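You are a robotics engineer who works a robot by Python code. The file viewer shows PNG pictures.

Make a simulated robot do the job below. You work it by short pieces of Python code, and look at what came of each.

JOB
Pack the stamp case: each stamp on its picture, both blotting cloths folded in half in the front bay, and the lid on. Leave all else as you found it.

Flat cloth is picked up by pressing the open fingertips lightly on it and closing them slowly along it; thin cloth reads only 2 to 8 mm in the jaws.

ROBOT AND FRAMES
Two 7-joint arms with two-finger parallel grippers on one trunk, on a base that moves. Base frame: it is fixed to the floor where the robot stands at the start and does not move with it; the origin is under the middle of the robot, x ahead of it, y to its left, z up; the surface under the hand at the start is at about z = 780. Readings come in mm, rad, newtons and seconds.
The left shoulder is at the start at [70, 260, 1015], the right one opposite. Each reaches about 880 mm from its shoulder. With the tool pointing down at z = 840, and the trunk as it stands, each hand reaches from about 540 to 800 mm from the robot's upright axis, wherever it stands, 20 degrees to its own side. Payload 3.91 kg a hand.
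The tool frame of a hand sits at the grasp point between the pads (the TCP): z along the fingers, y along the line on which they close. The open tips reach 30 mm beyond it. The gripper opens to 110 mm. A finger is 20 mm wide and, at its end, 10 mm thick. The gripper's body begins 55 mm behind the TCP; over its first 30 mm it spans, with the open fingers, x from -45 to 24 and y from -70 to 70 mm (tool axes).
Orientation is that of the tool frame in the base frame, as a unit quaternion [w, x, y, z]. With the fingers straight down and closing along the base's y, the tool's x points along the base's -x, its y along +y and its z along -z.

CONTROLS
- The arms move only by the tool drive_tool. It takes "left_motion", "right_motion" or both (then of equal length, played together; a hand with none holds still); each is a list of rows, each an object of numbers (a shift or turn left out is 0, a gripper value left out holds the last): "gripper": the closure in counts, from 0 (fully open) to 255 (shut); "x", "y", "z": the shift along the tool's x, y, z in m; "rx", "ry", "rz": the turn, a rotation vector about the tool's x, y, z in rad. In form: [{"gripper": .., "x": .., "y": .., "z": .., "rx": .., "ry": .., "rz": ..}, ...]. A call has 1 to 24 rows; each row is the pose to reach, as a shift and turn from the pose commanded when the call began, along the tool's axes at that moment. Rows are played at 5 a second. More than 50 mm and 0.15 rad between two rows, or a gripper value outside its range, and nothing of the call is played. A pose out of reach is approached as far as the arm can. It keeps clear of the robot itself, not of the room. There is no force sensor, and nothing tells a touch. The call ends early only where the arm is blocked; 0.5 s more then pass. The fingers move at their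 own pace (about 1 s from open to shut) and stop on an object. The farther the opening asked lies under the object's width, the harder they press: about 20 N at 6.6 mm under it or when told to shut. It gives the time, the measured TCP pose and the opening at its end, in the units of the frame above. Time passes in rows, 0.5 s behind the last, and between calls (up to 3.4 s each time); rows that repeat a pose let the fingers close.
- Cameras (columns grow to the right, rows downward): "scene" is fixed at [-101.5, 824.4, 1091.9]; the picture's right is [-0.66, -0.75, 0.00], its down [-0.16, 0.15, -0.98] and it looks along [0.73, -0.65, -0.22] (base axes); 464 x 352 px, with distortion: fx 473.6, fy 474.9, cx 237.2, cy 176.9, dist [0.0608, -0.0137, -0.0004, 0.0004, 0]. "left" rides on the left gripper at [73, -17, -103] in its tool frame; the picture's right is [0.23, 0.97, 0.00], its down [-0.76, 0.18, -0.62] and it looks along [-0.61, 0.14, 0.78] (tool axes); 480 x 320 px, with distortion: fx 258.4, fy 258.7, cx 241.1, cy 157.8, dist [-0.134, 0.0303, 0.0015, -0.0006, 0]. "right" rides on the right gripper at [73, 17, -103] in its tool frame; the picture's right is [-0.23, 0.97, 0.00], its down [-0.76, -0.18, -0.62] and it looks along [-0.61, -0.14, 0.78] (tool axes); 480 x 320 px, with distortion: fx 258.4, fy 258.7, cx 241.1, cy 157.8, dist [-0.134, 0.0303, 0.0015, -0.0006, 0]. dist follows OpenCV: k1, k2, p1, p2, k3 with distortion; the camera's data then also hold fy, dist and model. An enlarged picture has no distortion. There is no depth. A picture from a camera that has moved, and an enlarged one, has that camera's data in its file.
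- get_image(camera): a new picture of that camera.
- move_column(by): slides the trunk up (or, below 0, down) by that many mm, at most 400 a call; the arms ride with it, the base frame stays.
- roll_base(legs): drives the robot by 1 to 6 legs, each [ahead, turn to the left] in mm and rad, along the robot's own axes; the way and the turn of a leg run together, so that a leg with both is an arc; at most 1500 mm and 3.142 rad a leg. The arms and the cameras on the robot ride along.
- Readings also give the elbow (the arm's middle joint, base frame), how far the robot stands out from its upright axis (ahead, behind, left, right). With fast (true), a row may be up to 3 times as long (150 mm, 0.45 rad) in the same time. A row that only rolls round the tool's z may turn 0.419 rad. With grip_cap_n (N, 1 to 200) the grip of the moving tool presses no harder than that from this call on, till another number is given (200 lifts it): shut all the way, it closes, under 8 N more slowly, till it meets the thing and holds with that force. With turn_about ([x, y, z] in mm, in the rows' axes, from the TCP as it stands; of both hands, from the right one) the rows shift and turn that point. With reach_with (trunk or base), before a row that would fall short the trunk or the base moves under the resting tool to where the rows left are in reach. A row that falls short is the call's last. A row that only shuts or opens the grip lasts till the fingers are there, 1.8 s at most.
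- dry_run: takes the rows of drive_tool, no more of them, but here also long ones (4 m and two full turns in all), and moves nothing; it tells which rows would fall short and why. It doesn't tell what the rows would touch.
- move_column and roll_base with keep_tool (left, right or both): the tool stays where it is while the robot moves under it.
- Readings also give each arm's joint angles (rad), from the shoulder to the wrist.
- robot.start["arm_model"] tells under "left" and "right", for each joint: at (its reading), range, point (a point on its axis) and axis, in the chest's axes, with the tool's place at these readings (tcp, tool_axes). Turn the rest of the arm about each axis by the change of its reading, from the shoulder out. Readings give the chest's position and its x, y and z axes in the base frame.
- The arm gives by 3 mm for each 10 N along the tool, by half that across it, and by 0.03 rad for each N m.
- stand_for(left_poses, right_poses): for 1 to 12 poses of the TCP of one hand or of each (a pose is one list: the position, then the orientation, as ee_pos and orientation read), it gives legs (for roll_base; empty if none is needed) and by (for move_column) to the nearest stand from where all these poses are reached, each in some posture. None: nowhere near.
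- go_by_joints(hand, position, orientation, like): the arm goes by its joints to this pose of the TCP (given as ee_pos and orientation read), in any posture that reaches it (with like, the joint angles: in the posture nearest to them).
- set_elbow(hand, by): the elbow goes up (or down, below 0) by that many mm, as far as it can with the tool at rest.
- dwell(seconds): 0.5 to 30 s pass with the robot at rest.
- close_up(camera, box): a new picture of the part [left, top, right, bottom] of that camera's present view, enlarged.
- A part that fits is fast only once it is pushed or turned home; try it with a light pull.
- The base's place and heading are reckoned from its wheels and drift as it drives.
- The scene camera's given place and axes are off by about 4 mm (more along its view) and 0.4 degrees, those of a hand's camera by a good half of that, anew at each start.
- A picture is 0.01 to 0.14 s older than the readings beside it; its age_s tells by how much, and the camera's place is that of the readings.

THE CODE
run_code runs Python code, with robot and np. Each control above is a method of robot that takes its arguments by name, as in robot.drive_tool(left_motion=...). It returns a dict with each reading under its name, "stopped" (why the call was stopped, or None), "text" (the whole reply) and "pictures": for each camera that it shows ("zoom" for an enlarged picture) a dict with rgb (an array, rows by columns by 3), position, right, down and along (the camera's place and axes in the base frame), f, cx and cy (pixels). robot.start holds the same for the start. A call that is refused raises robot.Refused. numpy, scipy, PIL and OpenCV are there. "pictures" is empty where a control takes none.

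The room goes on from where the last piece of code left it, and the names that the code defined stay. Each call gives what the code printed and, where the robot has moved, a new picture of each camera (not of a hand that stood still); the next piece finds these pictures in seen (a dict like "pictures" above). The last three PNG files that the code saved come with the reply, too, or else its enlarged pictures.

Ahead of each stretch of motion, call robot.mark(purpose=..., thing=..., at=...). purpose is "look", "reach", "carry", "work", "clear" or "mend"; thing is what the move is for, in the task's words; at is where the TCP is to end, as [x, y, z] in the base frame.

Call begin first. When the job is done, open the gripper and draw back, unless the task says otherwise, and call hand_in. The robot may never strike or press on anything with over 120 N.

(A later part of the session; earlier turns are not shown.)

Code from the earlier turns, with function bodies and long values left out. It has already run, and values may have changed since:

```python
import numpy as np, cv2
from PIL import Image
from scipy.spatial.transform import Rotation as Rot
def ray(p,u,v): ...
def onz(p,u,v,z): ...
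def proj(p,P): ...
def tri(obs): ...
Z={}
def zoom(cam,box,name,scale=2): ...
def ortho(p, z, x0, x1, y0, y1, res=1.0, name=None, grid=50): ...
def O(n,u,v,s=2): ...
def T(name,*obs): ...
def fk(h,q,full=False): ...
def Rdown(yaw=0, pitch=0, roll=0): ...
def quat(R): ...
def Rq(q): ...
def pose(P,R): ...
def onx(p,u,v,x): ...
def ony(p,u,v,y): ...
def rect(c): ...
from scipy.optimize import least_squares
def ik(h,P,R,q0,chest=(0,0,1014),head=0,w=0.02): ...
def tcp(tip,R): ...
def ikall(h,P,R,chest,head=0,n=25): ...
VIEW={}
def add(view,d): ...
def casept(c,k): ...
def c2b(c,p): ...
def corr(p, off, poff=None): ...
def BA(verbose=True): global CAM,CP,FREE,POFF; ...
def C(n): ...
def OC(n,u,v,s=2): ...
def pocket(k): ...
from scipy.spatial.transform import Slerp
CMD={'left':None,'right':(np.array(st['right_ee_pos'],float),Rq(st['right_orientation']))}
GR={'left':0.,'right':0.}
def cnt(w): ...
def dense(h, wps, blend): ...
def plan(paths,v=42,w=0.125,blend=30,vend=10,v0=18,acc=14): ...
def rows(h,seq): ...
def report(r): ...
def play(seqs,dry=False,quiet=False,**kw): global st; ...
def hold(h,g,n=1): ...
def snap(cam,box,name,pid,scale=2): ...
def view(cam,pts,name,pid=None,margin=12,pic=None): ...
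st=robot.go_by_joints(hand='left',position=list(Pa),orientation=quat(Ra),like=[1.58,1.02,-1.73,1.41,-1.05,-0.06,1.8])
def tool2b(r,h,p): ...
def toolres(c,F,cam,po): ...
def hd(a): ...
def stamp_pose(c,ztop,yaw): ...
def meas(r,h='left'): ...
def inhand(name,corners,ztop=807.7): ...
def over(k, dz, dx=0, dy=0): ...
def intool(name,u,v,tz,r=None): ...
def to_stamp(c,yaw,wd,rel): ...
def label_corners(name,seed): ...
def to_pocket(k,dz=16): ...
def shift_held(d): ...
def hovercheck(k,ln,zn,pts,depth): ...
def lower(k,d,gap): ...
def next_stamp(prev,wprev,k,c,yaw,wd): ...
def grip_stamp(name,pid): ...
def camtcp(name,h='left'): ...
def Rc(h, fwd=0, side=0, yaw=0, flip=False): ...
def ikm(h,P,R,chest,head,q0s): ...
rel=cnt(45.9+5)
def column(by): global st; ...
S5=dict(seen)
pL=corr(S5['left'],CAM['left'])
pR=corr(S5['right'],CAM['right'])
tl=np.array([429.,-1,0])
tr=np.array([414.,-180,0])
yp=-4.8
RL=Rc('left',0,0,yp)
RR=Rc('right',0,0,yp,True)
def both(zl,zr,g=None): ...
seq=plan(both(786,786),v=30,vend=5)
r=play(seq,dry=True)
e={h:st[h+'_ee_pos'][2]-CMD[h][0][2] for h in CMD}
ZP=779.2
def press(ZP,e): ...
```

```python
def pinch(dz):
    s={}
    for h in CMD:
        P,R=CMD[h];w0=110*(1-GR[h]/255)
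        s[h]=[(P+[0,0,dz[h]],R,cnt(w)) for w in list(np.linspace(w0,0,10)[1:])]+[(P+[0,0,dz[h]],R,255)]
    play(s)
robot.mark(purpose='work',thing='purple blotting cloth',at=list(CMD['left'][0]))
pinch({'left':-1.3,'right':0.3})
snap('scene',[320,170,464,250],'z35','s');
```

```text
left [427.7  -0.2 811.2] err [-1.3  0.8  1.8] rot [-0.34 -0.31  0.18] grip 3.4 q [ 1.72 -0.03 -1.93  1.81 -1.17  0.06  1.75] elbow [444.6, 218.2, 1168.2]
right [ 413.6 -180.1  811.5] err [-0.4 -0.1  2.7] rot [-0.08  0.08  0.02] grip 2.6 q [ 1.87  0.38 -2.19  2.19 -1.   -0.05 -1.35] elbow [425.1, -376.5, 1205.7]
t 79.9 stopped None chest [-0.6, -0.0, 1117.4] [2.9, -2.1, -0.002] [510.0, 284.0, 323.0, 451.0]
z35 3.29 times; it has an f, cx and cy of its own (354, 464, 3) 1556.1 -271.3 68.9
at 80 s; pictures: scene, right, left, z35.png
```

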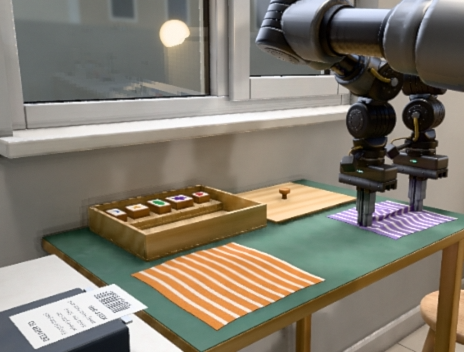

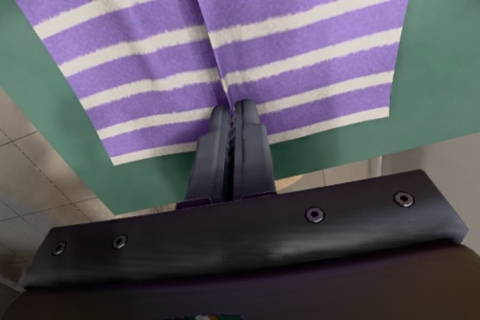

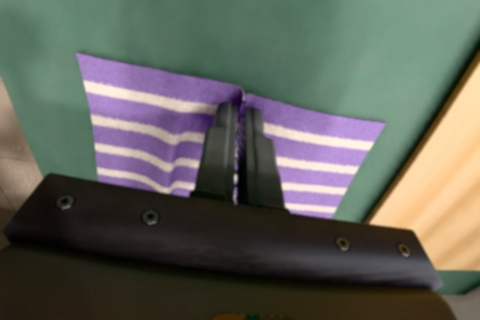

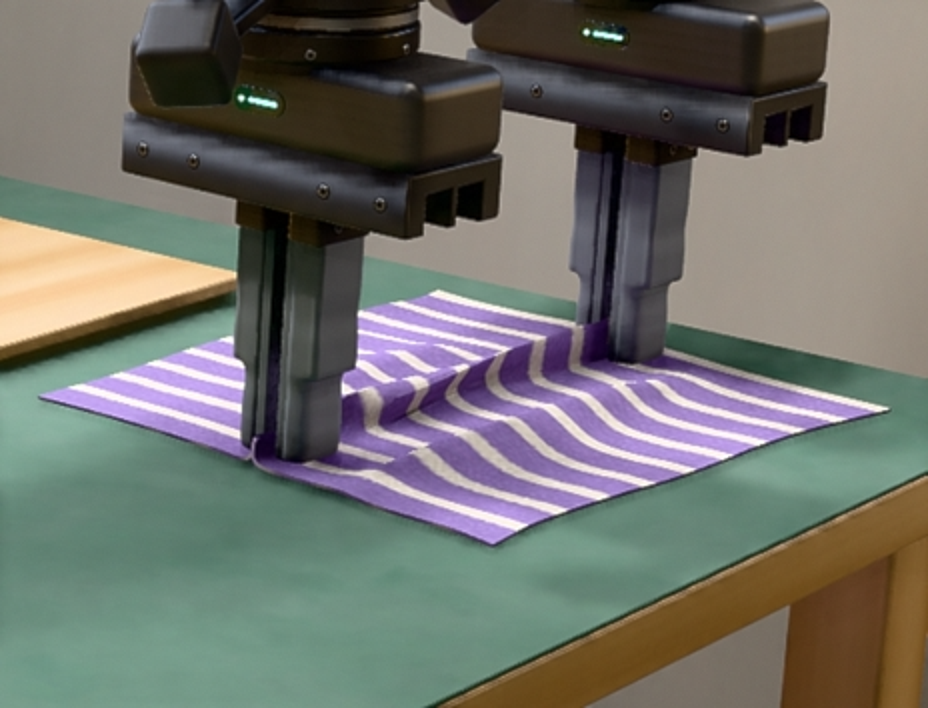

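```python
pL=corr(seen['left'],CAM['left']);pR=corr(seen['right'],CAM['right'])
print('left edge',onz(pL,77,53,781.5),onz(pL,385,123,781.5))
print('right edge',onz(pR,113,165,781.5),onz(pR,390,116,781.5))
seq=plan(both(905,905),v=22,v0=8,acc=5,vend=8)
r=play(seq,dry=True);assert 'every row' in r['text']
robot.mark(purpose='work',thing='purple blotting cloth',at=[429,-1,935])
play(seq)
snap('scene',[320,130,464,250],'z36','s');
```

```text
left edge [340.31  27.64 781.5 ] [518.9   10.97 781.5 ]
right edge [ 319.85 -190.11  781.5 ] [ 503.39 -208.39  781.5 ]
9 rows; every row is in reach
left [429.3   0.2 932.2] err [ 0.3  1.2 -2.8] rot [-0.41 -0.06  0.02] grip 3.3 q [ 1.99  0.01 -1.83  1.88 -1.19  0.32  1.8 ] elbow [419.6, 231.8, 1264.8]
right [ 414.  -180.7  935.2] err [ 0.  -0.7  0.2] rot [-0.08  0.08  0.02] grip 2.6 q [ 2.15  0.43 -2.07  2.26 -1.06  0.26 -1.3 ] elbow [375.1, -393.3, 1303.5]
t 82.2 stopped None chest [0.0, -0.6, 1119.3] [2.9, -2.1, -0.002] [491.0, 284.0, 323.0, 469.0]
z36 2.97 times; it has an f, cx and cy of its own (354, 464, 3) 1407.1 -223.2 138.4
at 82 s; pictures: scene, right, left, z36.png
```

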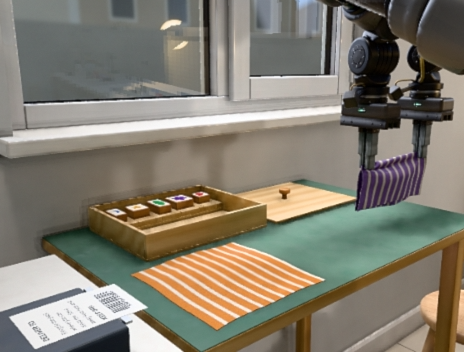

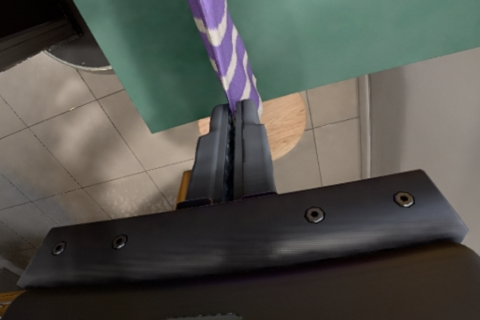

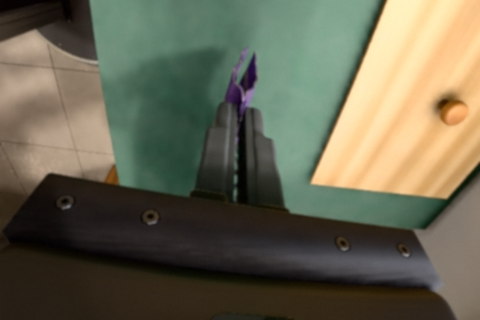

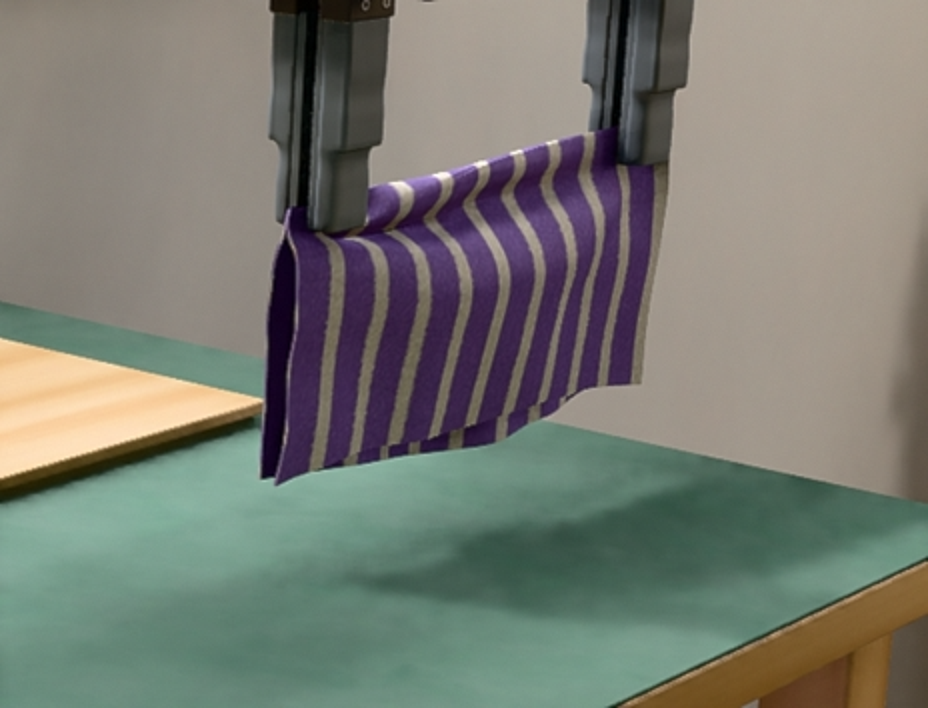

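```python
print('hang',onx(*OC('z36',278,484),426),onx(*OC('z36',262,478),436),onx(*OC('z36',640,383),410),'fold',onx(*OC('z36',290,208),431))
def roll(legs):
    global st
    b0=np.array(st['robot x, y, heading']);m0={h:meas(st,h) for h in CMD}
    st=robot.roll_base(legs=legs);print(st['text'])
    b1=np.array(st['robot x, y, heading']);Rz=Rot.from_euler('z',b1[2]-b0[2]).as_matrix()
    for h in CMD:
        P,R=CMD[h];CMD[h]=(Rz@(P-[b0[0],b0[1],0])+[b1[0],b1[1],0],Rz@R)
    report(st)
robot.mark(purpose='carry',thing='purple blotting cloth',at=[464,182,935])
roll([[25,0.385],[45,0]])
```

```text
hang [426.    26.49 815.95] [436.    21.41 814.84] [ 410.   -190.65  816.97] fold [431.    21.14 911.21]
clock: 85.0
left_ee_pos: [464.8, 192.2, 930.9]
left_orientation: [-0.001, 0.588, 0.809, -0.002]
left_grip_width: 3.3
left_joint angles: [1.991, 0.002, -1.833, 1.881, -1.194, 0.323, 1.801]
left_elbow: [362.6, 398.4, 1266.1]
right_ee_pos: [521.0, 19.7, 934.4]
right_orientation: [-0.001, 0.586, 0.81, -0.002]
right_grip_width: 2.6
right_joint angles: [2.15, 0.433, -2.072, 2.26, -1.061, 0.26, -1.297]
right_elbow: [566.3, -191.8, 1302.3]
trunk travel left (down, up): [-629.0, 311.0]
robot x, y, heading: [67.5, 24.0, 0.397]
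stands out: [494.0, 284.0, 323.0, 469.0]
chest position: [69.2, 23.6, 1119.1]
chest axes: [[0.9211, 0.3894, -0.0031], [-0.3894, 0.9211, 0.0001], [0.0029, 0.0011, 1.0]]
left [464.8 192.2 930.9] err [ 5.1   1.65 -4.1 ] rot [-0.12  0.23 -0.08] grip 3.3 q [ 1.99  0.   -1.83  1.88 -1.19  0.32  1.8 ] elbow [362.6, 398.4, 1266.1]
right [521.   19.7 934.4] err [ 5.58 -0.09 -0.6 ] rot [-0.12  0.23  0.17] grip 2.6 q [ 2.15  0.43 -2.07  2.26 -1.06  0.26 -1.3 ] elbow [566.3, -191.8, 1302.3]
t 85.0 stopped None chest [69.2, 23.6, 1119.1] [67.5, 24.0, 0.397] [494.0, 284.0, 323.0, 469.0]
at 85 s; pictures: scene, right, left
```

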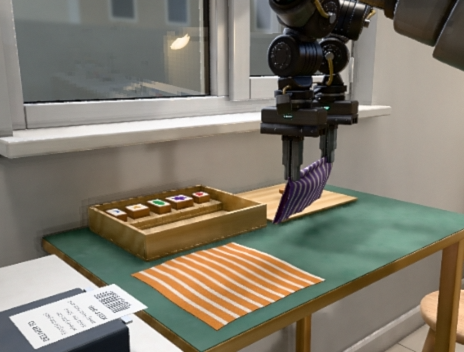

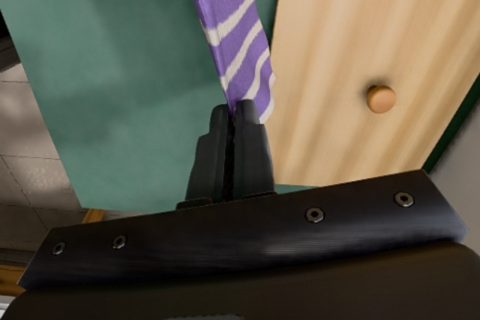

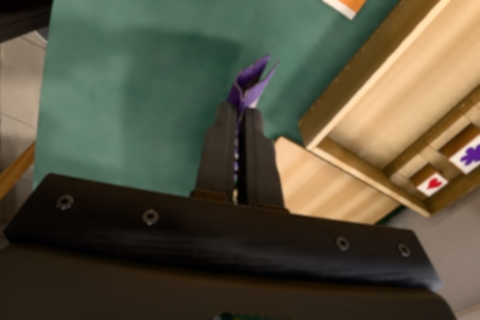

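```python
st=robot.dwell(seconds=0.5);report(st);print(st['chest axes'])
snap('left',[280,60,480,230],'l31','L22');
snap('right',[250,20,470,200],'r8','R3');
snap('scene',[240,90,380,235],'z37','s');
for k in ('FRt','FRb','BRt','s0','s1','s2','s3'): print(k,(proj(C('l31'),casept(CP,k))[0]+.5)*2-.5)
print('lidFL',(proj(C('l31'),FREE['lidFL'])[0]+.5)*2-.5,'lidFR',(proj(C('r8'),FREE['lidFR'])[0]+.5)*2-.5)
```

```text
left [461.6 190.2 933. ] err [ 1.9  -0.35 -2.  ] rot [-0.16 -0.03 -0.08] grip 3.3 q [ 1.99  0.   -1.83  1.88 -1.19  0.32  1.8 ] elbow [362.6, 398.4, 1266.1]
right [518.4  18.5 935.8] err [ 2.98 -1.29  0.8 ] rot [0.   0.   0.08] grip 2.6 q [ 2.15  0.43 -2.07  2.26 -1.06  0.26 -1.29] elbow [566.2, -192.3, 1301.6]
t 88.2 stopped None chest [67.3, 20.8, 1120.3] [67.3, 23.9, 0.397] [491.0, 284.0, 323.0, 468.0]
[[0.9211, 0.3894, -0.0002], [-0.3894, 0.9211, 0.0001], [0.0002, 0.0, 1.0]]
l31 1.65 times; it has an f, cx and cy of its own (320, 480, 3) 427.3 9.1 185.7
r8 1.55 times; it has an f, cx and cy of its own (320, 480, 3) 401.3 37.7 247.4
z37 2.45 times; it has an f, cx and cy of its own (354, 464, 3) 1162.6 54.3 212.2
FRt [228.71 349.05]
FRb [201.78 264.81]
BRt [674.76 592.25]
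s0 [546.73 427.99]
s1 [630.87 365.75]
s2 [671.78 335.49]
s3 [817.86 227.44]
lidFL [146.68 310.66] lidFR [112.28 576.18]
at 88 s; pictures: scene, l31.png, r8.png, z37.png
```

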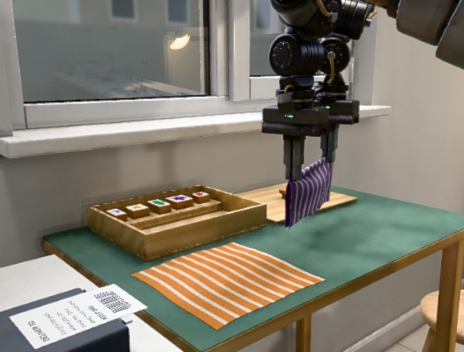

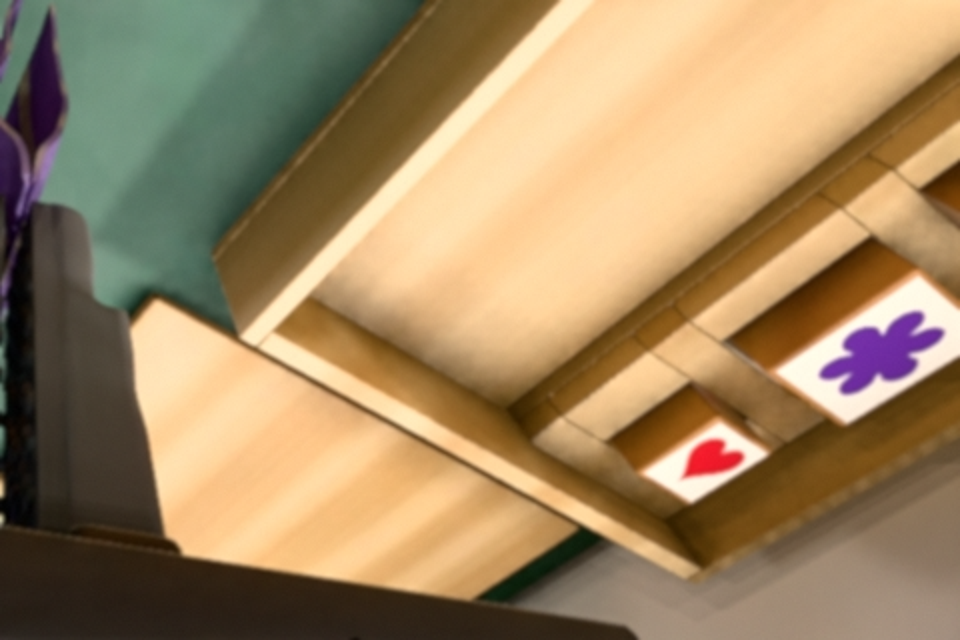

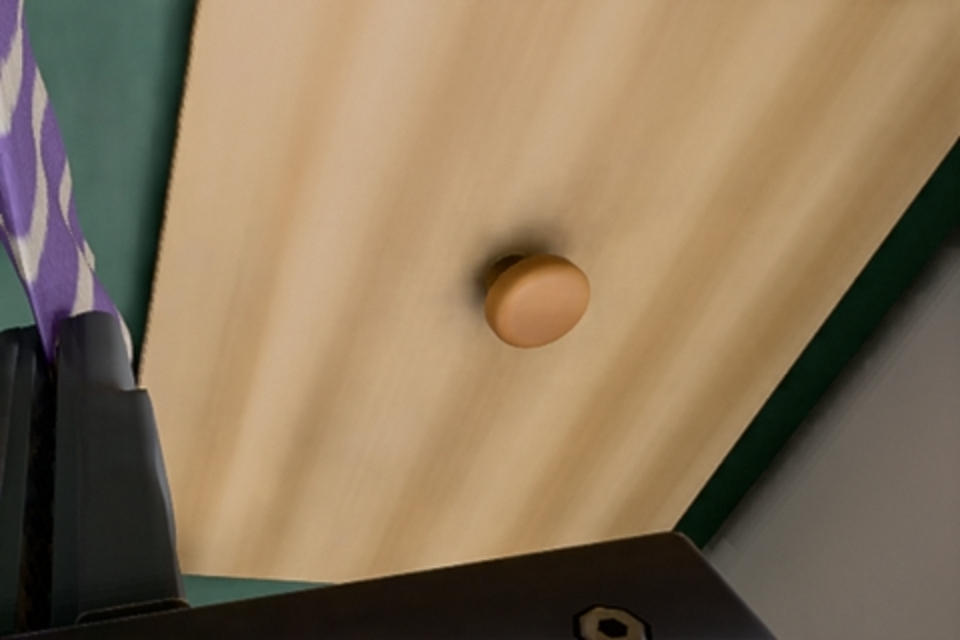

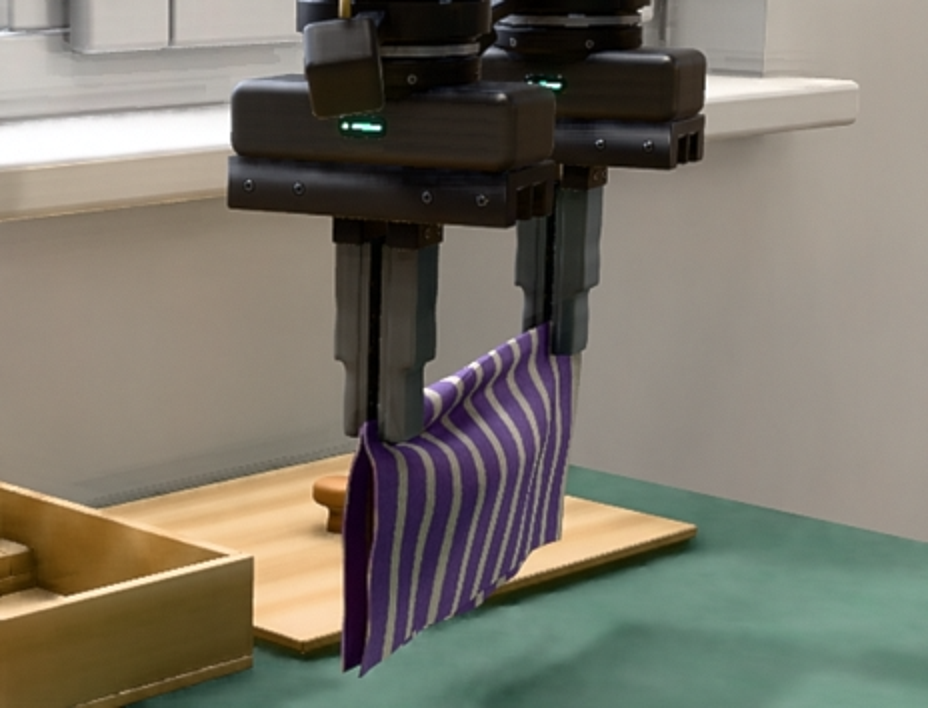

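```python
def odo_pic(p,x):
    Rz=Rot.from_euler('z',x[2],degrees=True).as_matrix();q=dict(p);c=np.array([68,22,0.])
    q['position']=Rz@(np.array(p['position'])-c)+c+[x[0],x[1],0]
    for k in('right','down','along'): q[k]=Rz@np.array(p[k])
    return q
ODOBS=[('l31',casept(CP,k) if k!='lidFL' else FREE[k],uv) for k,uv in {'FRt':(241,341),'FRb':(212,259),'BRt':(697,583),'s0':(562,418),'s1':(648,352),'s2':(689,321),'s3':(838,209),'s4':(891,171),'lidFL':(156,298)}.items()]
def fit_odo(obs):
    def f(x):
        r=[(proj(odo_pic(corr(Z[n],CAM[VIEW[n][0]]),x),P)[0]-((np.array(uv)+.5)/2-.5)) for n,P,uv in obs]
        return np.r_[np.ravel(r),x[:2]/5,x[2]/1]
    s=least_squares(f,np.zeros(3));print(s.x,s.fun.round(1));return s.x
ODO=fit_odo(ODOBS)
print('knob',tri([(odo_pic(corr(Z['r8'],CAM['right']),ODO),(543+.5)/2-.5,(305+.5)/2-.5),OC('z6',396,281),OC('r3',549,430)]))
def toW(P,R):
    Rz=Rot.from_euler('z',ODO[2],degrees=True).as_matrix();c=np.array([68,22,0.])
    return Rz@(np.array(P,float)-c)+c+[ODO[0],ODO[1],0],Rz@R
for h in('left','right'):
    P,R=toW(*meas(st,h));print(h,P)
    for p in([10,0,30],[-10,0,30]): print('  ',(proj(C('z37'),P+R@np.array(p))[0]+.5)*2-.5)
```

```text
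[-2.6   2.15 -0.78] [-0.2 -0.7 -0.  -1.6 -1.2 -0.4  0.4 -0.5  0.1  0.4  0.3  0.3  0.2  0.3 -0.1 -0.4  0.4  2.4 -0.5  0.4 -0.8]
knob (array([662.14,  -6.24, 813.77]), [1.6844654400393695, 2.002110446212928, 0.6411777484909699])
left [461.27 186.94 933.  ]
   [377.72 439.85]
   [400.3  429.54]
right [515.71  14.48 935.8 ]
   [552.87 353.53]
   [569.2  346.23]
at 88 s; pictures: none, as the robot has not moved
```

```python
for h in CMD: CMD[h]=toW(CMD[h][0]+[2.4,-1.1,0],CMD[h][1])
_rep=report
def measW(r,h='left'): return toW(*meas(r,h))
def report(r):
    for h in('left','right'):
        P,R=measW(r,h)
        print(h,P,'err',P-CMD[h][0],'rot',np.degrees(Rot.from_matrix(R@CMD[h][1].T).as_rotvec()),'grip',r[h+'_grip_width'],'q',np.array(r[h+'_joint angles']),'elbow',r[h+'_elbow'])
    print('t',r['clock'],'stopped',r['stopped'],'chest',r['chest position'],r['robot x, y, heading'])
def play(seqs,dry=False,quiet=False,tol=8,**kw):
    global st
    n=len(next(iter(seqs.values())))
    if dry:
        step=int(np.ceil(n/24));ii=list(range(n-1,-1,-step))[::-1]
        r=robot.dry_run(**{h+'_motion':rows(h,[s[i] for i in ii]) for h,s in seqs.items()});print(n,'rows;',r['text']);return r
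    for a in range(0,n,24):
        r=robot.drive_tool(**{h+'_motion':rows(h,s[a:a+24]) for h,s in seqs.items()},**kw);st=r
        for h,s in seqs.items():
            P,R,g=s[a:a+24][-1];CMD[h]=(P,R);GR[h]=g
        bad=r['stopped'] or any(np.linalg.norm(measW(r,h)[0]-CMD[h][0])>tol for h in seqs)
        if bad: print(r['text']);report(r);raise RuntimeError('short')
    if not quiet: report(r)
    return r
def fromW(P):
    Rz=Rot.from_euler('z',-ODO[2],degrees=True).as_matrix();c=np.array([68,22,0.])
    return [float(v) for v in Rz@(np.array(P,float)-c-[ODO[0],ODO[1],0])+c]
def CW(n):
    cn,pid=VIEW[n];p=corr(Z[n],CAM[cn]);return p if cn=='scene' else odo_pic(p,ODO)
def OW(n,u,v,s=2): return (CW(n),(u+.5)/s-.5,(v+.5)/s-.5)
def picW(p,cam): return corr(p,CAM[cam]) if cam=='scene' else odo_pic(corr(p,CAM[cam]),ODO)
report(st)
SP=np.linalg.norm((CMD['left'][0]-CMD['right'][0])[:2]);print(SP)
def pair(wps,sp=None):
    o={'left':[],'right':[]}
    for w in wps:
        c,yaw,lean=w[:3];g=w[3] if len(w)>3 else None;side=w[4] if len(w)>4 else 0
        for h,sg in(('left',1),('right',-1)):
            R=Rc(h,lean,side if h=='right' else 0,yaw,h=='right');o[h].append((tcp(np.array(c,float)+sg*(sp or SP)/2*hd(yaw+90),R),R,g))
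    return o
cy=CP['yaw'];YC=297
lay=[([503,YC,896],cy,0),([578,YC,880],cy,3),([612,YC,828],cy,8),([632,YC,799],cy,10),([672,YC,797],cy,10)]
seq=plan(pair(lay),v=26,v0=10,acc=5,vend=6,blend=[40,25,20,14])
r=play(seq,dry=True)
print([round(float(np.linalg.norm(a[0]+30*a[1][:,2]-b[0]-30*b[1][:,2])),1) for a,b in zip(seq['left'],seq['right'])])
```

```text
left [461.27 186.94 933.  ] err [-0.49  0.75 -2.  ] rot [-0.16 -0.02 -0.08] grip 3.3 q [ 1.99  0.   -1.83  1.88 -1.19  0.32  1.8 ] elbow [362.6, 398.4, 1266.1]
right [515.71  14.48 935.8 ] err [ 0.58 -0.19  0.8 ] rot [0.   0.   0.08] grip 2.6 q [ 2.15  0.43 -2.07  2.26 -1.06  0.26 -1.29] elbow [566.2, -192.3, 1301.6]
t 88.2 stopped None chest [67.3, 20.8, 1120.3] [67.3, 23.9, 0.397]
179.62739212046696
20 rows; every row is in reach
[179.3, 178.8, 178.3, 177.9, 177.6, 177.6, 177.8, 178.3, 179.6, 179.7, 179.6, 179.6, 179.6, 179.6, 179.6, 179.6, 179.6, 179.6, 179.6, 179.6]
at 88 s; pictures: scene
```

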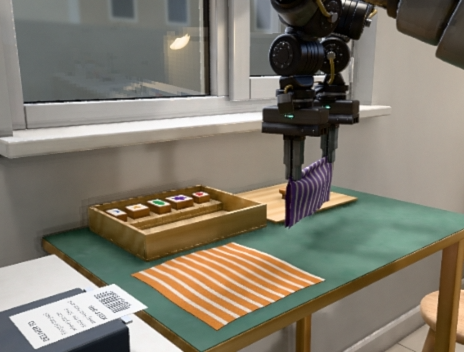

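```python
def plan2(paths,vs,w=0.125,blend=30,vend=10,v0=18,acc=14):
    # like plan, with a top speed per waypoint (mm per row)
    D={h:dense(h,wp,blend) for h,wp in paths.items()};ds=None
    for h,(S,Pd,Rd,g) in D.items():
        d=np.maximum(np.linalg.norm(np.diff(Pd,axis=0),axis=1),(Rd[1:]*Rd[:-1].inv()).magnitude()*max(vs)/w)
        ds=d if ds is None else np.maximum(ds,d)
    ds=ds+1e-6;s=np.r_[0,np.cumsum(ds)];sm=(s[1:]+s[:-1])/2
    v=np.interp((S[1:]+S[:-1])/2,range(len(vs)),vs)
    vv=np.minimum(v,np.minimum(np.sqrt((v0*.6)**2+2*acc*sm),np.sqrt((vend*.6)**2+2*acc*.7*(s[-1]-sm))))
    t=np.r_[0,np.cumsum(ds/vv)];N=max(1,int(np.ceil(t[-1])))
    idx=np.interp(np.arange(1,N+1)*t[-1]/N,t,np.arange(len(t)));out={}
    for h,(S,Pd,Rd,g) in D.items():
        I=np.arange(len(S));Rs=Slerp(I,Rd)(np.clip(idx,0,I[-1]))
        out[h]=[(np.array([np.interp(i,I,Pd[:,j]) for j in range(3)]),Rs[k].as_matrix(),float(np.interp(i,I,g))) for k,i in enumerate(idx)]
    return out
seq=plan2(pair(lay),[34,27,20,17,14,12],v0=10,acc=6,vend=6,blend=[40,25,20,14])
r=play(seq,dry=True);assert 'every row' in r['text']
robot.mark(purpose='carry',thing='purple blotting cloth',at=fromW(seq['left'][-1][0]))
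play(seq)
snap('scene',[100,150,270,265],'z38','s');
```

```text
21 rows; every row is in reach
left [667.63 386.94 824.3 ] err [ 0.45  0.1  -2.24] rot [-0.15  0.02  0.26] grip 3.3 q [ 1.71  0.01 -2.22  0.92 -0.96  0.4   0.65] elbow [383.9, 419.2, 1151.3]
right [666.38 208.14 827.  ] err [-0.02  0.93  0.46] rot [ 0.17 -0.15  0.29] grip 2.6 q [ 1.79 -0.07 -2.22  1.21 -1.03  0.26 -1.43] elbow [551.8, 5.9, 1182.1]
t 93.0 stopped None chest [67.5, 22.5, 1118.8] [67.3, 23.9, 0.397]
z38 2.74 times; it has an f, cx and cy of its own (354, 464, 3) 1297.8 374.2 93.8
at 93 s; pictures: scene, right, left, z38.png
```

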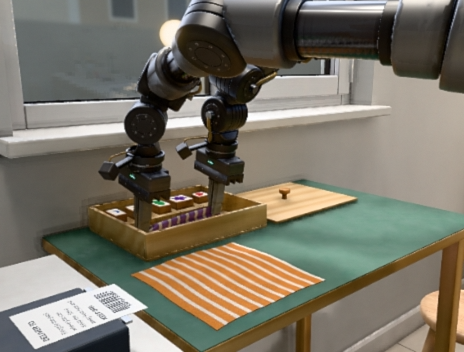

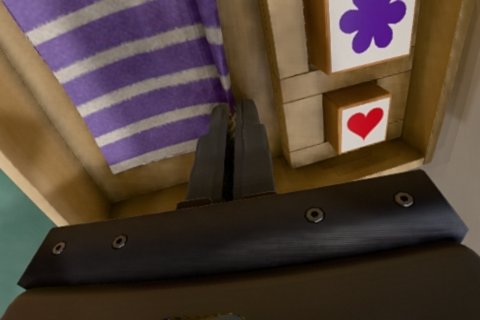

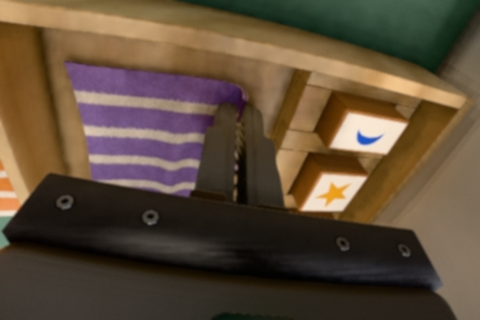

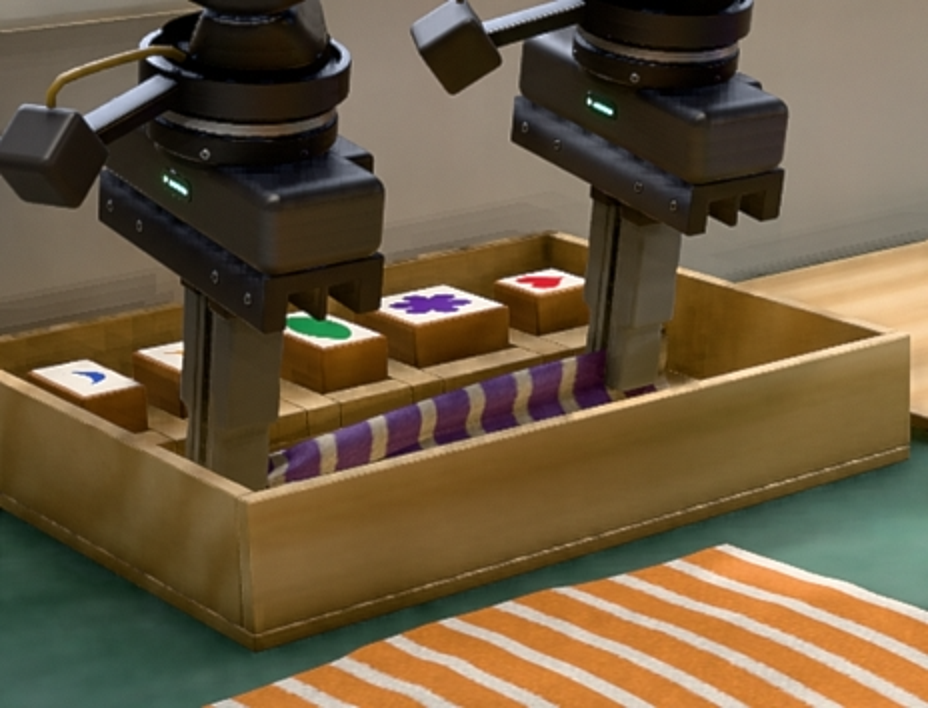

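```python
ortho(picW(seen['left'],'left'),789,540,760,270,460,0.4,'o1');ortho(picW(seen['right'],'right'),789,540,760,130,320,0.4,'o2');
```

```text
at 93 s; pictures: o1.png, o2.png
```

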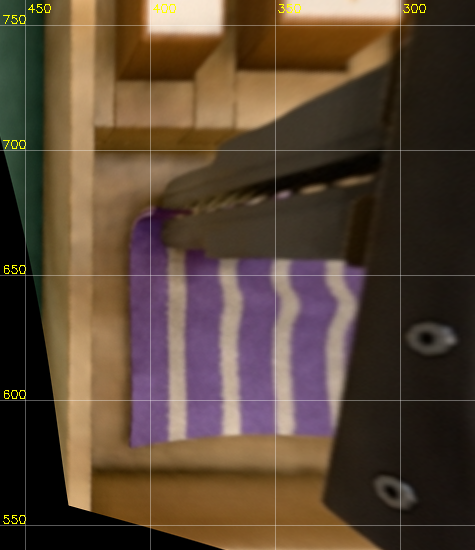

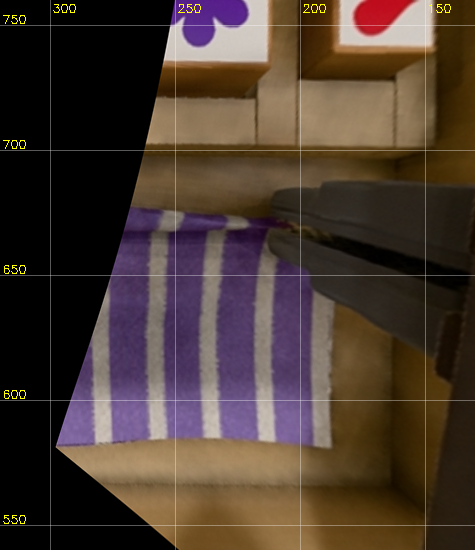

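```python
robot.mark(purpose='clear',thing='purple blotting cloth',at=fromW([640,387,925]))
def release(c0,top):
    g=cnt(20)
    play({h:hold(h,g) for h in CMD},quiet=True)
    x,y,z=c0
    s=plan2(pair([([x+13,y,z+9],cy,10,g),([x+15,y,z+45],cy,10,g),(top,cy,6,cnt(40))]),[8,10,24,30],v0=8,acc=6,vend=12,blend=[6,20])
    r=play(s,dry=True);assert 'every row' in r['text'];play(s)
release([672,YC,797],[630,YC+20,890])
snap('scene',[100,150,270,265],'z39','s');
ortho(picW(robot.get_image(camera='left')['pictures']['left'],'left'),789,540,760,150,460,0.4,'o1');
```

```text
9 rows; every row is in reach
left [626.5 407.1 916.2] err [-0.75  0.28 -3.64] rot [ 0.21 -0.08  0.12] grip 40.4 q [ 1.9   0.12 -2.15  1.11 -1.12  0.46  0.64] elbow [356.9, 450.0, 1226.4]
right [626.35 228.39 919.3 ] err [-0.12  1.19 -0.54] rot [-0.04 -0.16  0.27] grip 40.3 q [ 1.96 -0.1  -2.11  1.26 -1.16  0.43 -1.4 ] elbow [533.7, 8.9, 1246.2]
t 100.9 stopped None chest [67.4, 22.8, 1118.8] [67.3, 23.9, 0.397]
z39 2.74 times; it has an f, cx and cy of its own (354, 464, 3) 1297.8 374.2 93.8
at 101 s; pictures: scene, right, left, z39.png, o1.png
```

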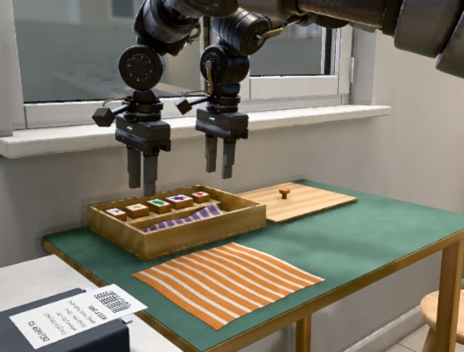

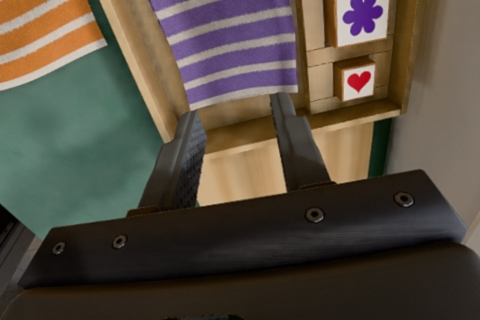

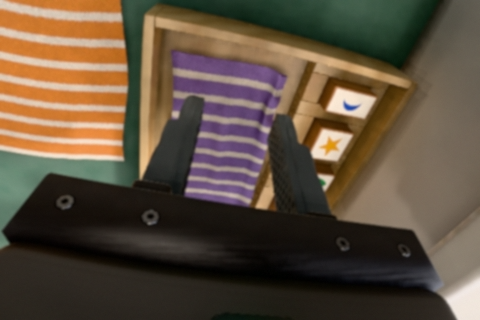

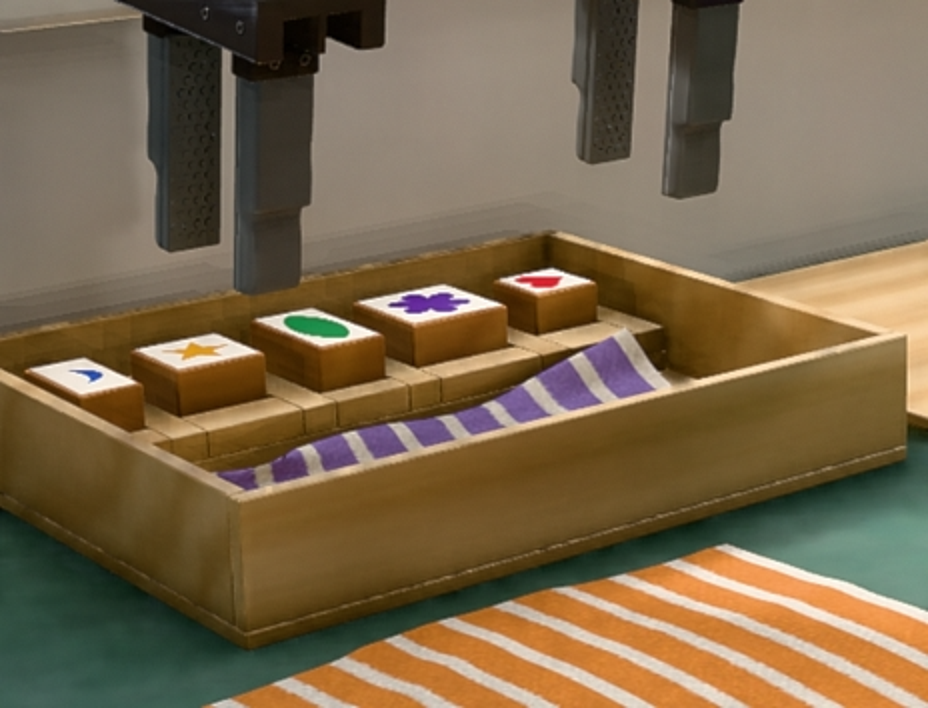

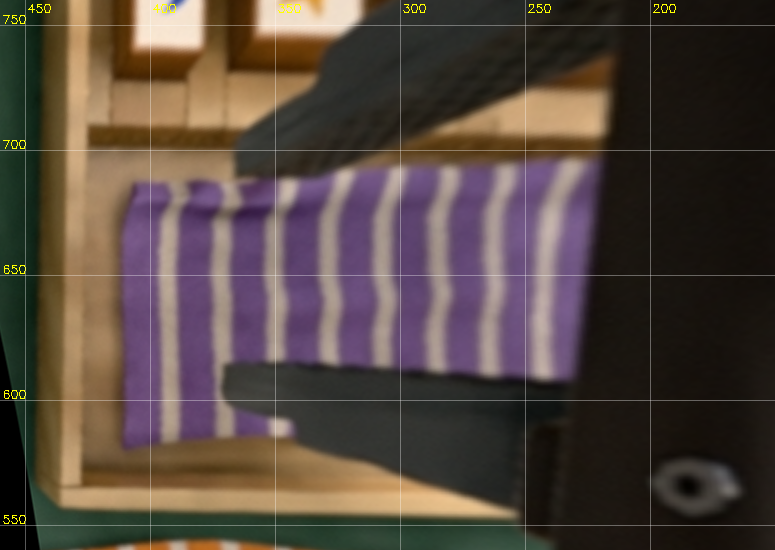

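```python
for k in ('FLt','FLb','FRt','FRb','BRt'): print(k,(proj(C('z39'),casept(CP,k))[0]+.5)*2-.5)
print(tri([OC('z39',626,329),(picW(seen['right'],'right'),298,93)]))
a=Z['z38']['rgb'].astype(int);b=Z['z39']['rgb'].astype(int)
Image.fromarray(np.clip(np.abs(a-b).sum(2)*3,0,255).astype(np.uint8)).resize((928,708)).save('o1.png')
snap('scene',[85,180,163,250],'z40','s');
snap('scene',[210,185,288,243],'z41','s');
```

```text
FLt [249.04 503.43]
FLb [255.87 651.47]
FRt [911.36 335.71]
FRb [909.85 458.28]
BRt [553.21 231.03]
(array([688.47, 192.62, 811.33]), [0.8698805540079894, 0.8698805540080795])
z40 5.09 times; it has an f, cx and cy of its own (354, 464, 3) 2412.2 805.7 -15.9
z41 5.95 times; it has an f, cx and cy of its own (354, 464, 3) 2817.9 161.8 -42.8
at 101 s; pictures: o1.png, z40.png, z41.png
```

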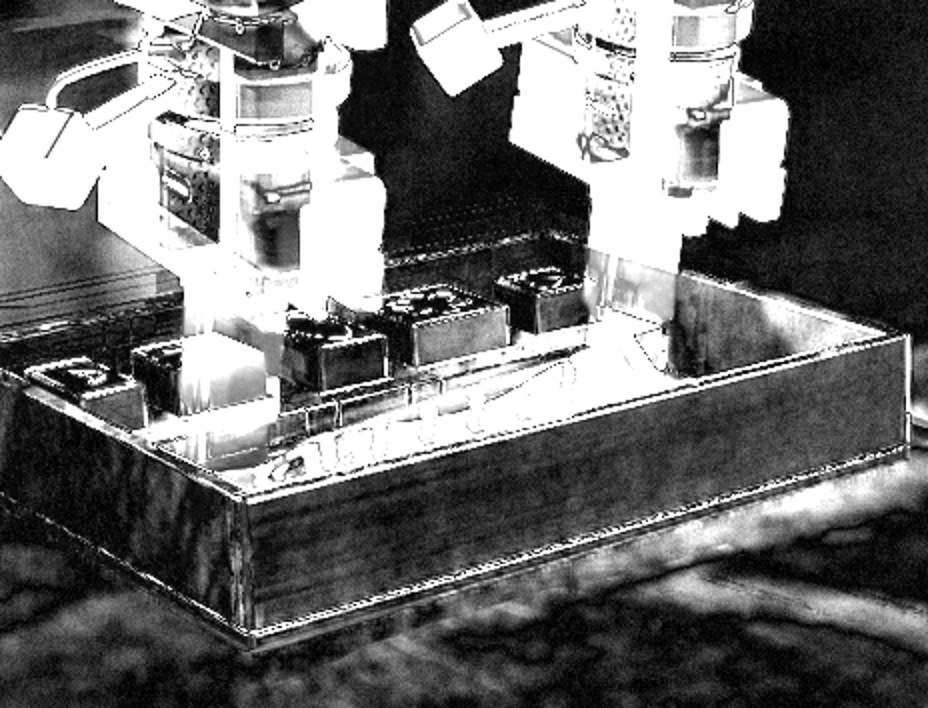

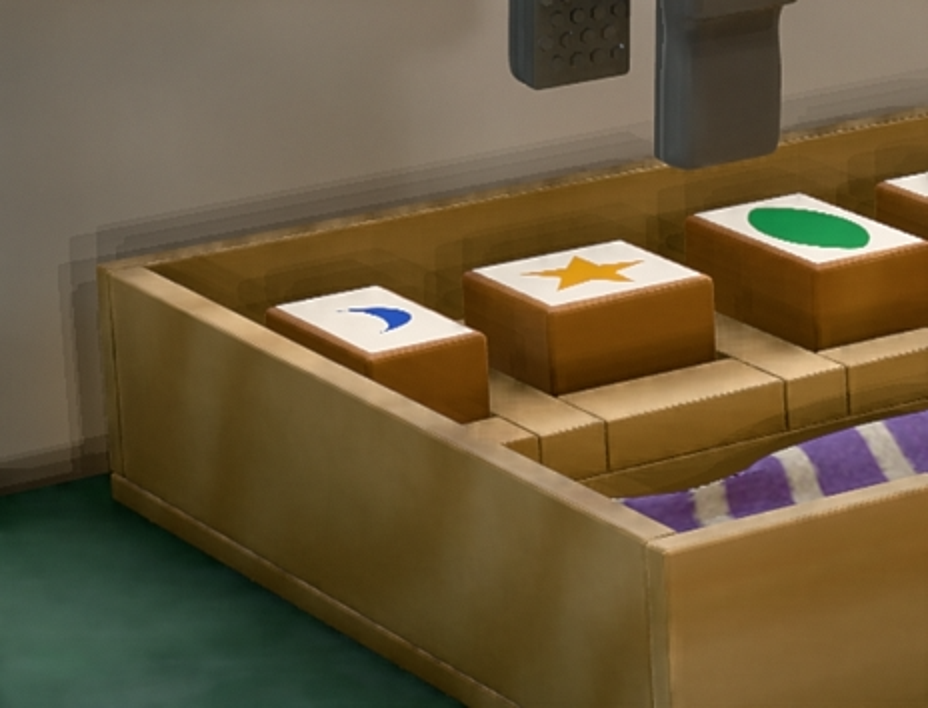

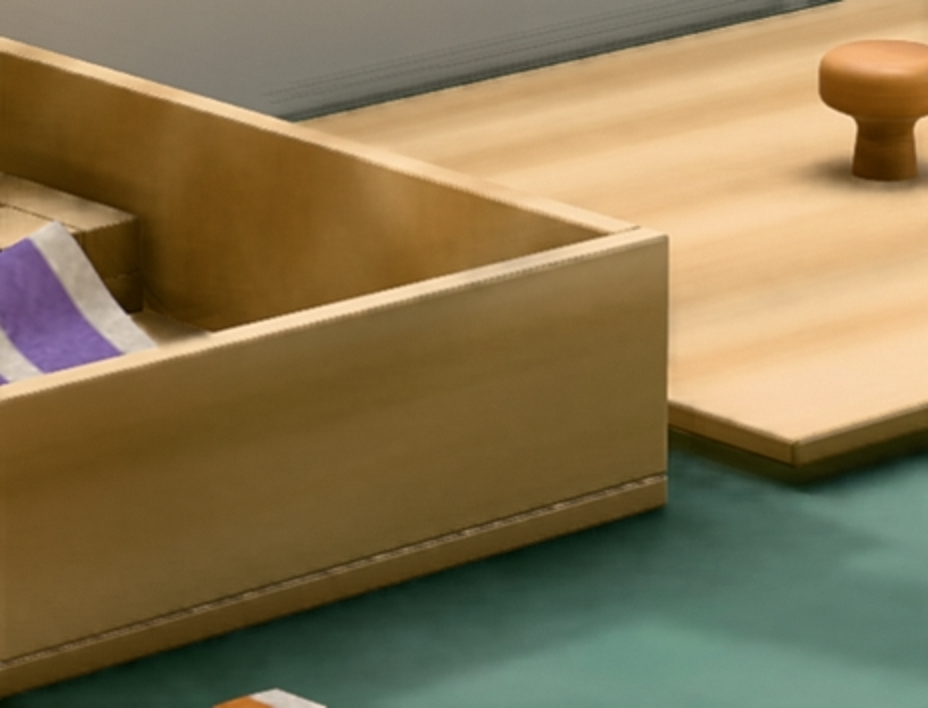

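```python
CPOLD=dict(CP)
def refit_case(obs):
    # obs: (view, key, (du,dv)) shifts in displayed pixels against the first fit
    def f(x):
        c=dict(CPOLD);c['x0']+=x[0];c['y0']+=x[1];c['yaw']+=x[2]
        return np.ravel([(proj(C(n),casept(c,k))[0]-proj(C(n),casept(CPOLD,k))[0])*2-d for n,k,d in obs])
    s=least_squares(f,np.zeros(3));print(s.x,s.fun.round(1));c=dict(CPOLD);c['x0']+=s.x[0];c['y0']+=s.x[1];c['yaw']+=s.x[2];return c
CP=refit_case([('z40','FLt',(-19,-3)),('z40','BLt',(-3,-4)),('z40','s8',(-8,-2)),('z40','s7',(-6,-4)),('z40','s6',(-6,-2)),('z40','s5',(-7,-3)),('z41','FRt',(-8,-1)),('z41','FRb',(-7,1))])
print({k:round(CP[k],2) for k in('x0','y0','yaw','W','D')},'bay centre',c2b(CP,(73,CP['W']/2,0)))
SP=178;OC_=np.array([425.,380.5,0]);OPEN=cnt(50)
seq=plan2(pair([(OC_+[25,-5,870],0,0,OPEN,5),(OC_+[0,0,835],0,0,OPEN,5)]),[36,30,20],v0=14,vend=8,blend=30)
r=play(seq,dry=True)
for sd in (0,3,5):
    print(sd);play(plan2(pair([(OC_+[25,-5,870],0,0,OPEN,sd),(OC_+[0,0,779],0,0,OPEN,sd),(OC_+[0,0,905],0,0,OPEN,sd)]),[36,30,20,30],blend=0),dry=True)
```

```text
[ 0.5   1.46 -0.59] [ 0.7 -0.3 -0.1 -0.4  0.5 -1.5 -1.1  0.8 -0.2 -0.6  1.1  0.6  0.   1.9 -0.9  0.1]
{'x0': np.float64(561.58), 'y0': np.float64(158.94), 'yaw': np.float64(-0.84), 'W': np.float64(284.78), 'D': np.float64(224.99)} bay centre [636.65 300.25 780.1 ]
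9 rows; every row is in reach
0
17 rows; every row is in reach
3
17 rows; every row is in reach
5
17 rows; every row is in reach
at 101 s; pictures: scene
```

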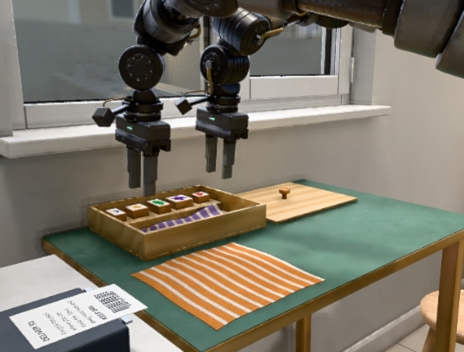

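```python
seq=plan2(pair([(OC_+[20,-4,868],0,0,OPEN),(OC_+[0,0,790],0,0,OPEN)]),[38,32,22],v0=14,vend=5,blend=40)
r=play(seq,dry=True);assert 'every row' in r['text']
robot.mark(purpose='reach',thing='orange blotting cloth',at=fromW([425,469,811]))
play(seq)
ortho(picW(robot.get_image(camera='left')['pictures']['left'],'left'),781.5,290,560,330,520,0.5,'o1');
ortho(picW(robot.get_image(camera='right')['pictures']['right'],'right'),781.5,290,560,240,430,0.5,'o2');
```

```text
10 rows; every row is in reach
left [423.87 471.48 818.  ] err [-1.13  1.98 -2.  ] rot [-0.08  0.08 -0.14] grip 49.1 q [ 1.84  0.61 -2.17  1.88 -1.09  0.09  0.84] elbow [250.4, 593.0, 1188.6]
right [425.18 289.85 820.6 ] err [ 0.18 -1.65  0.6 ] rot [ 0.    0.   -0.14] grip 49.9 q [ 1.76 -0.33 -1.96  1.46 -1.14  0.23 -0.95] elbow [492.3, 78.7, 1170.7]
t 103.6 stopped None chest [67.5, 22.7, 1118.9] [67.2, 23.9, 0.397]
at 104 s; pictures: scene, right, left, o1.png, o2.png
```

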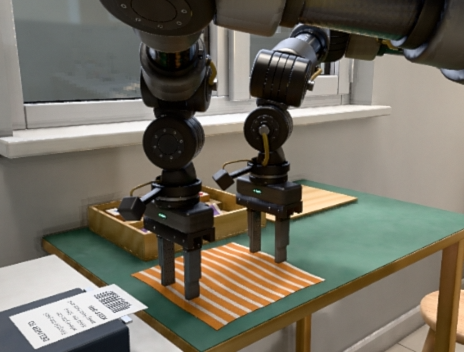

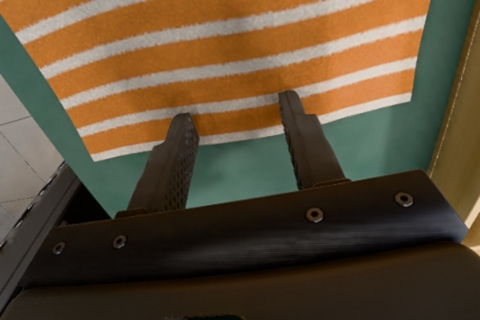

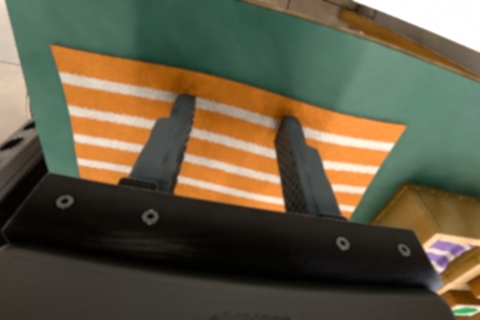

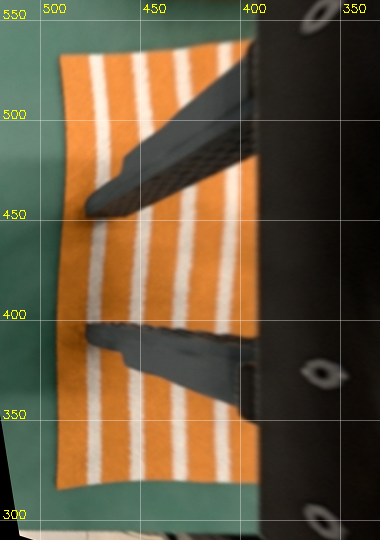

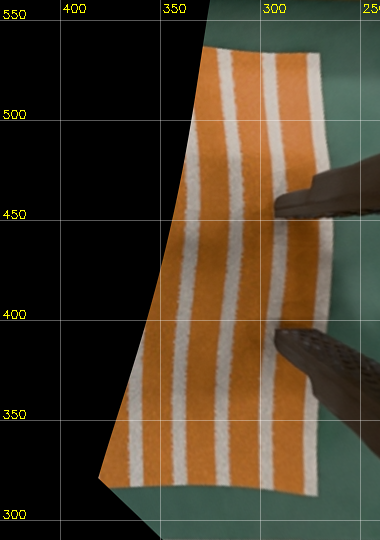

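```python
robot.mark(purpose='reach',thing='orange blotting cloth',at=fromW([425,469,811]))
s={}
for h,zz in(('left',809.8),('right',808.9)):
    P,R=CMD[h];s[h]=[(P+[0,0,(zz-P[2])*f],R,GR[h]) for f in(.4,.7,.9,1)]
play(s)
robot.mark(purpose='work',thing='orange blotting cloth',at=fromW([425,469,811]))
pinch({'left':0,'right':0})
snap('scene',[125,215,335,340],'z42','s');
assert 1.5<st['left_grip_width']<9 and 1.5<st['right_grip_width']<9
```

```text
left [425.25 470.46 811.3 ] err [0.25 0.96 1.5 ] rot [-0.   -0.16  0.19] grip 49.1 q [ 1.83  0.6  -2.17  1.87 -1.08  0.07  0.83] elbow [250.3, 589.2, 1187.2]
right [424.49 290.86 811.  ] err [-0.51 -0.64  2.1 ] rot [-0.08 -0.24 -0.14] grip 49.4 q [ 1.74 -0.33 -1.97  1.45 -1.14  0.21 -0.95] elbow [489.6, 84.9, 1167.2]
t 104.5 stopped None chest [66.7, 21.8, 1119.6] [67.3, 23.9, 0.397]
left [426.35 470.55 811.3 ] err [1.35 1.05 1.5 ] rot [-0.24 -0.24  0.19] grip 3.2 q [ 1.83  0.61 -2.17  1.87 -1.08  0.07  0.83] elbow [247.6, 590.6, 1184.0]
right [424.28 289.76 810.7 ] err [-0.72 -1.74  1.8 ] rot [ 0.24 -0.08 -0.06] grip 5.5 q [ 1.74 -0.33 -1.97  1.45 -1.13  0.21 -0.96] elbow [491.7, 84.4, 1165.3]
t 112.9 stopped None chest [66.7, 21.6, 1119.3] [67.3, 23.9, 0.397]
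z42 2.22 times; it has an f, cx and cy of its own (354, 464, 3) 1050.1 247.8 -43.2
at 113 s; pictures: scene, right, left, z42.png
```

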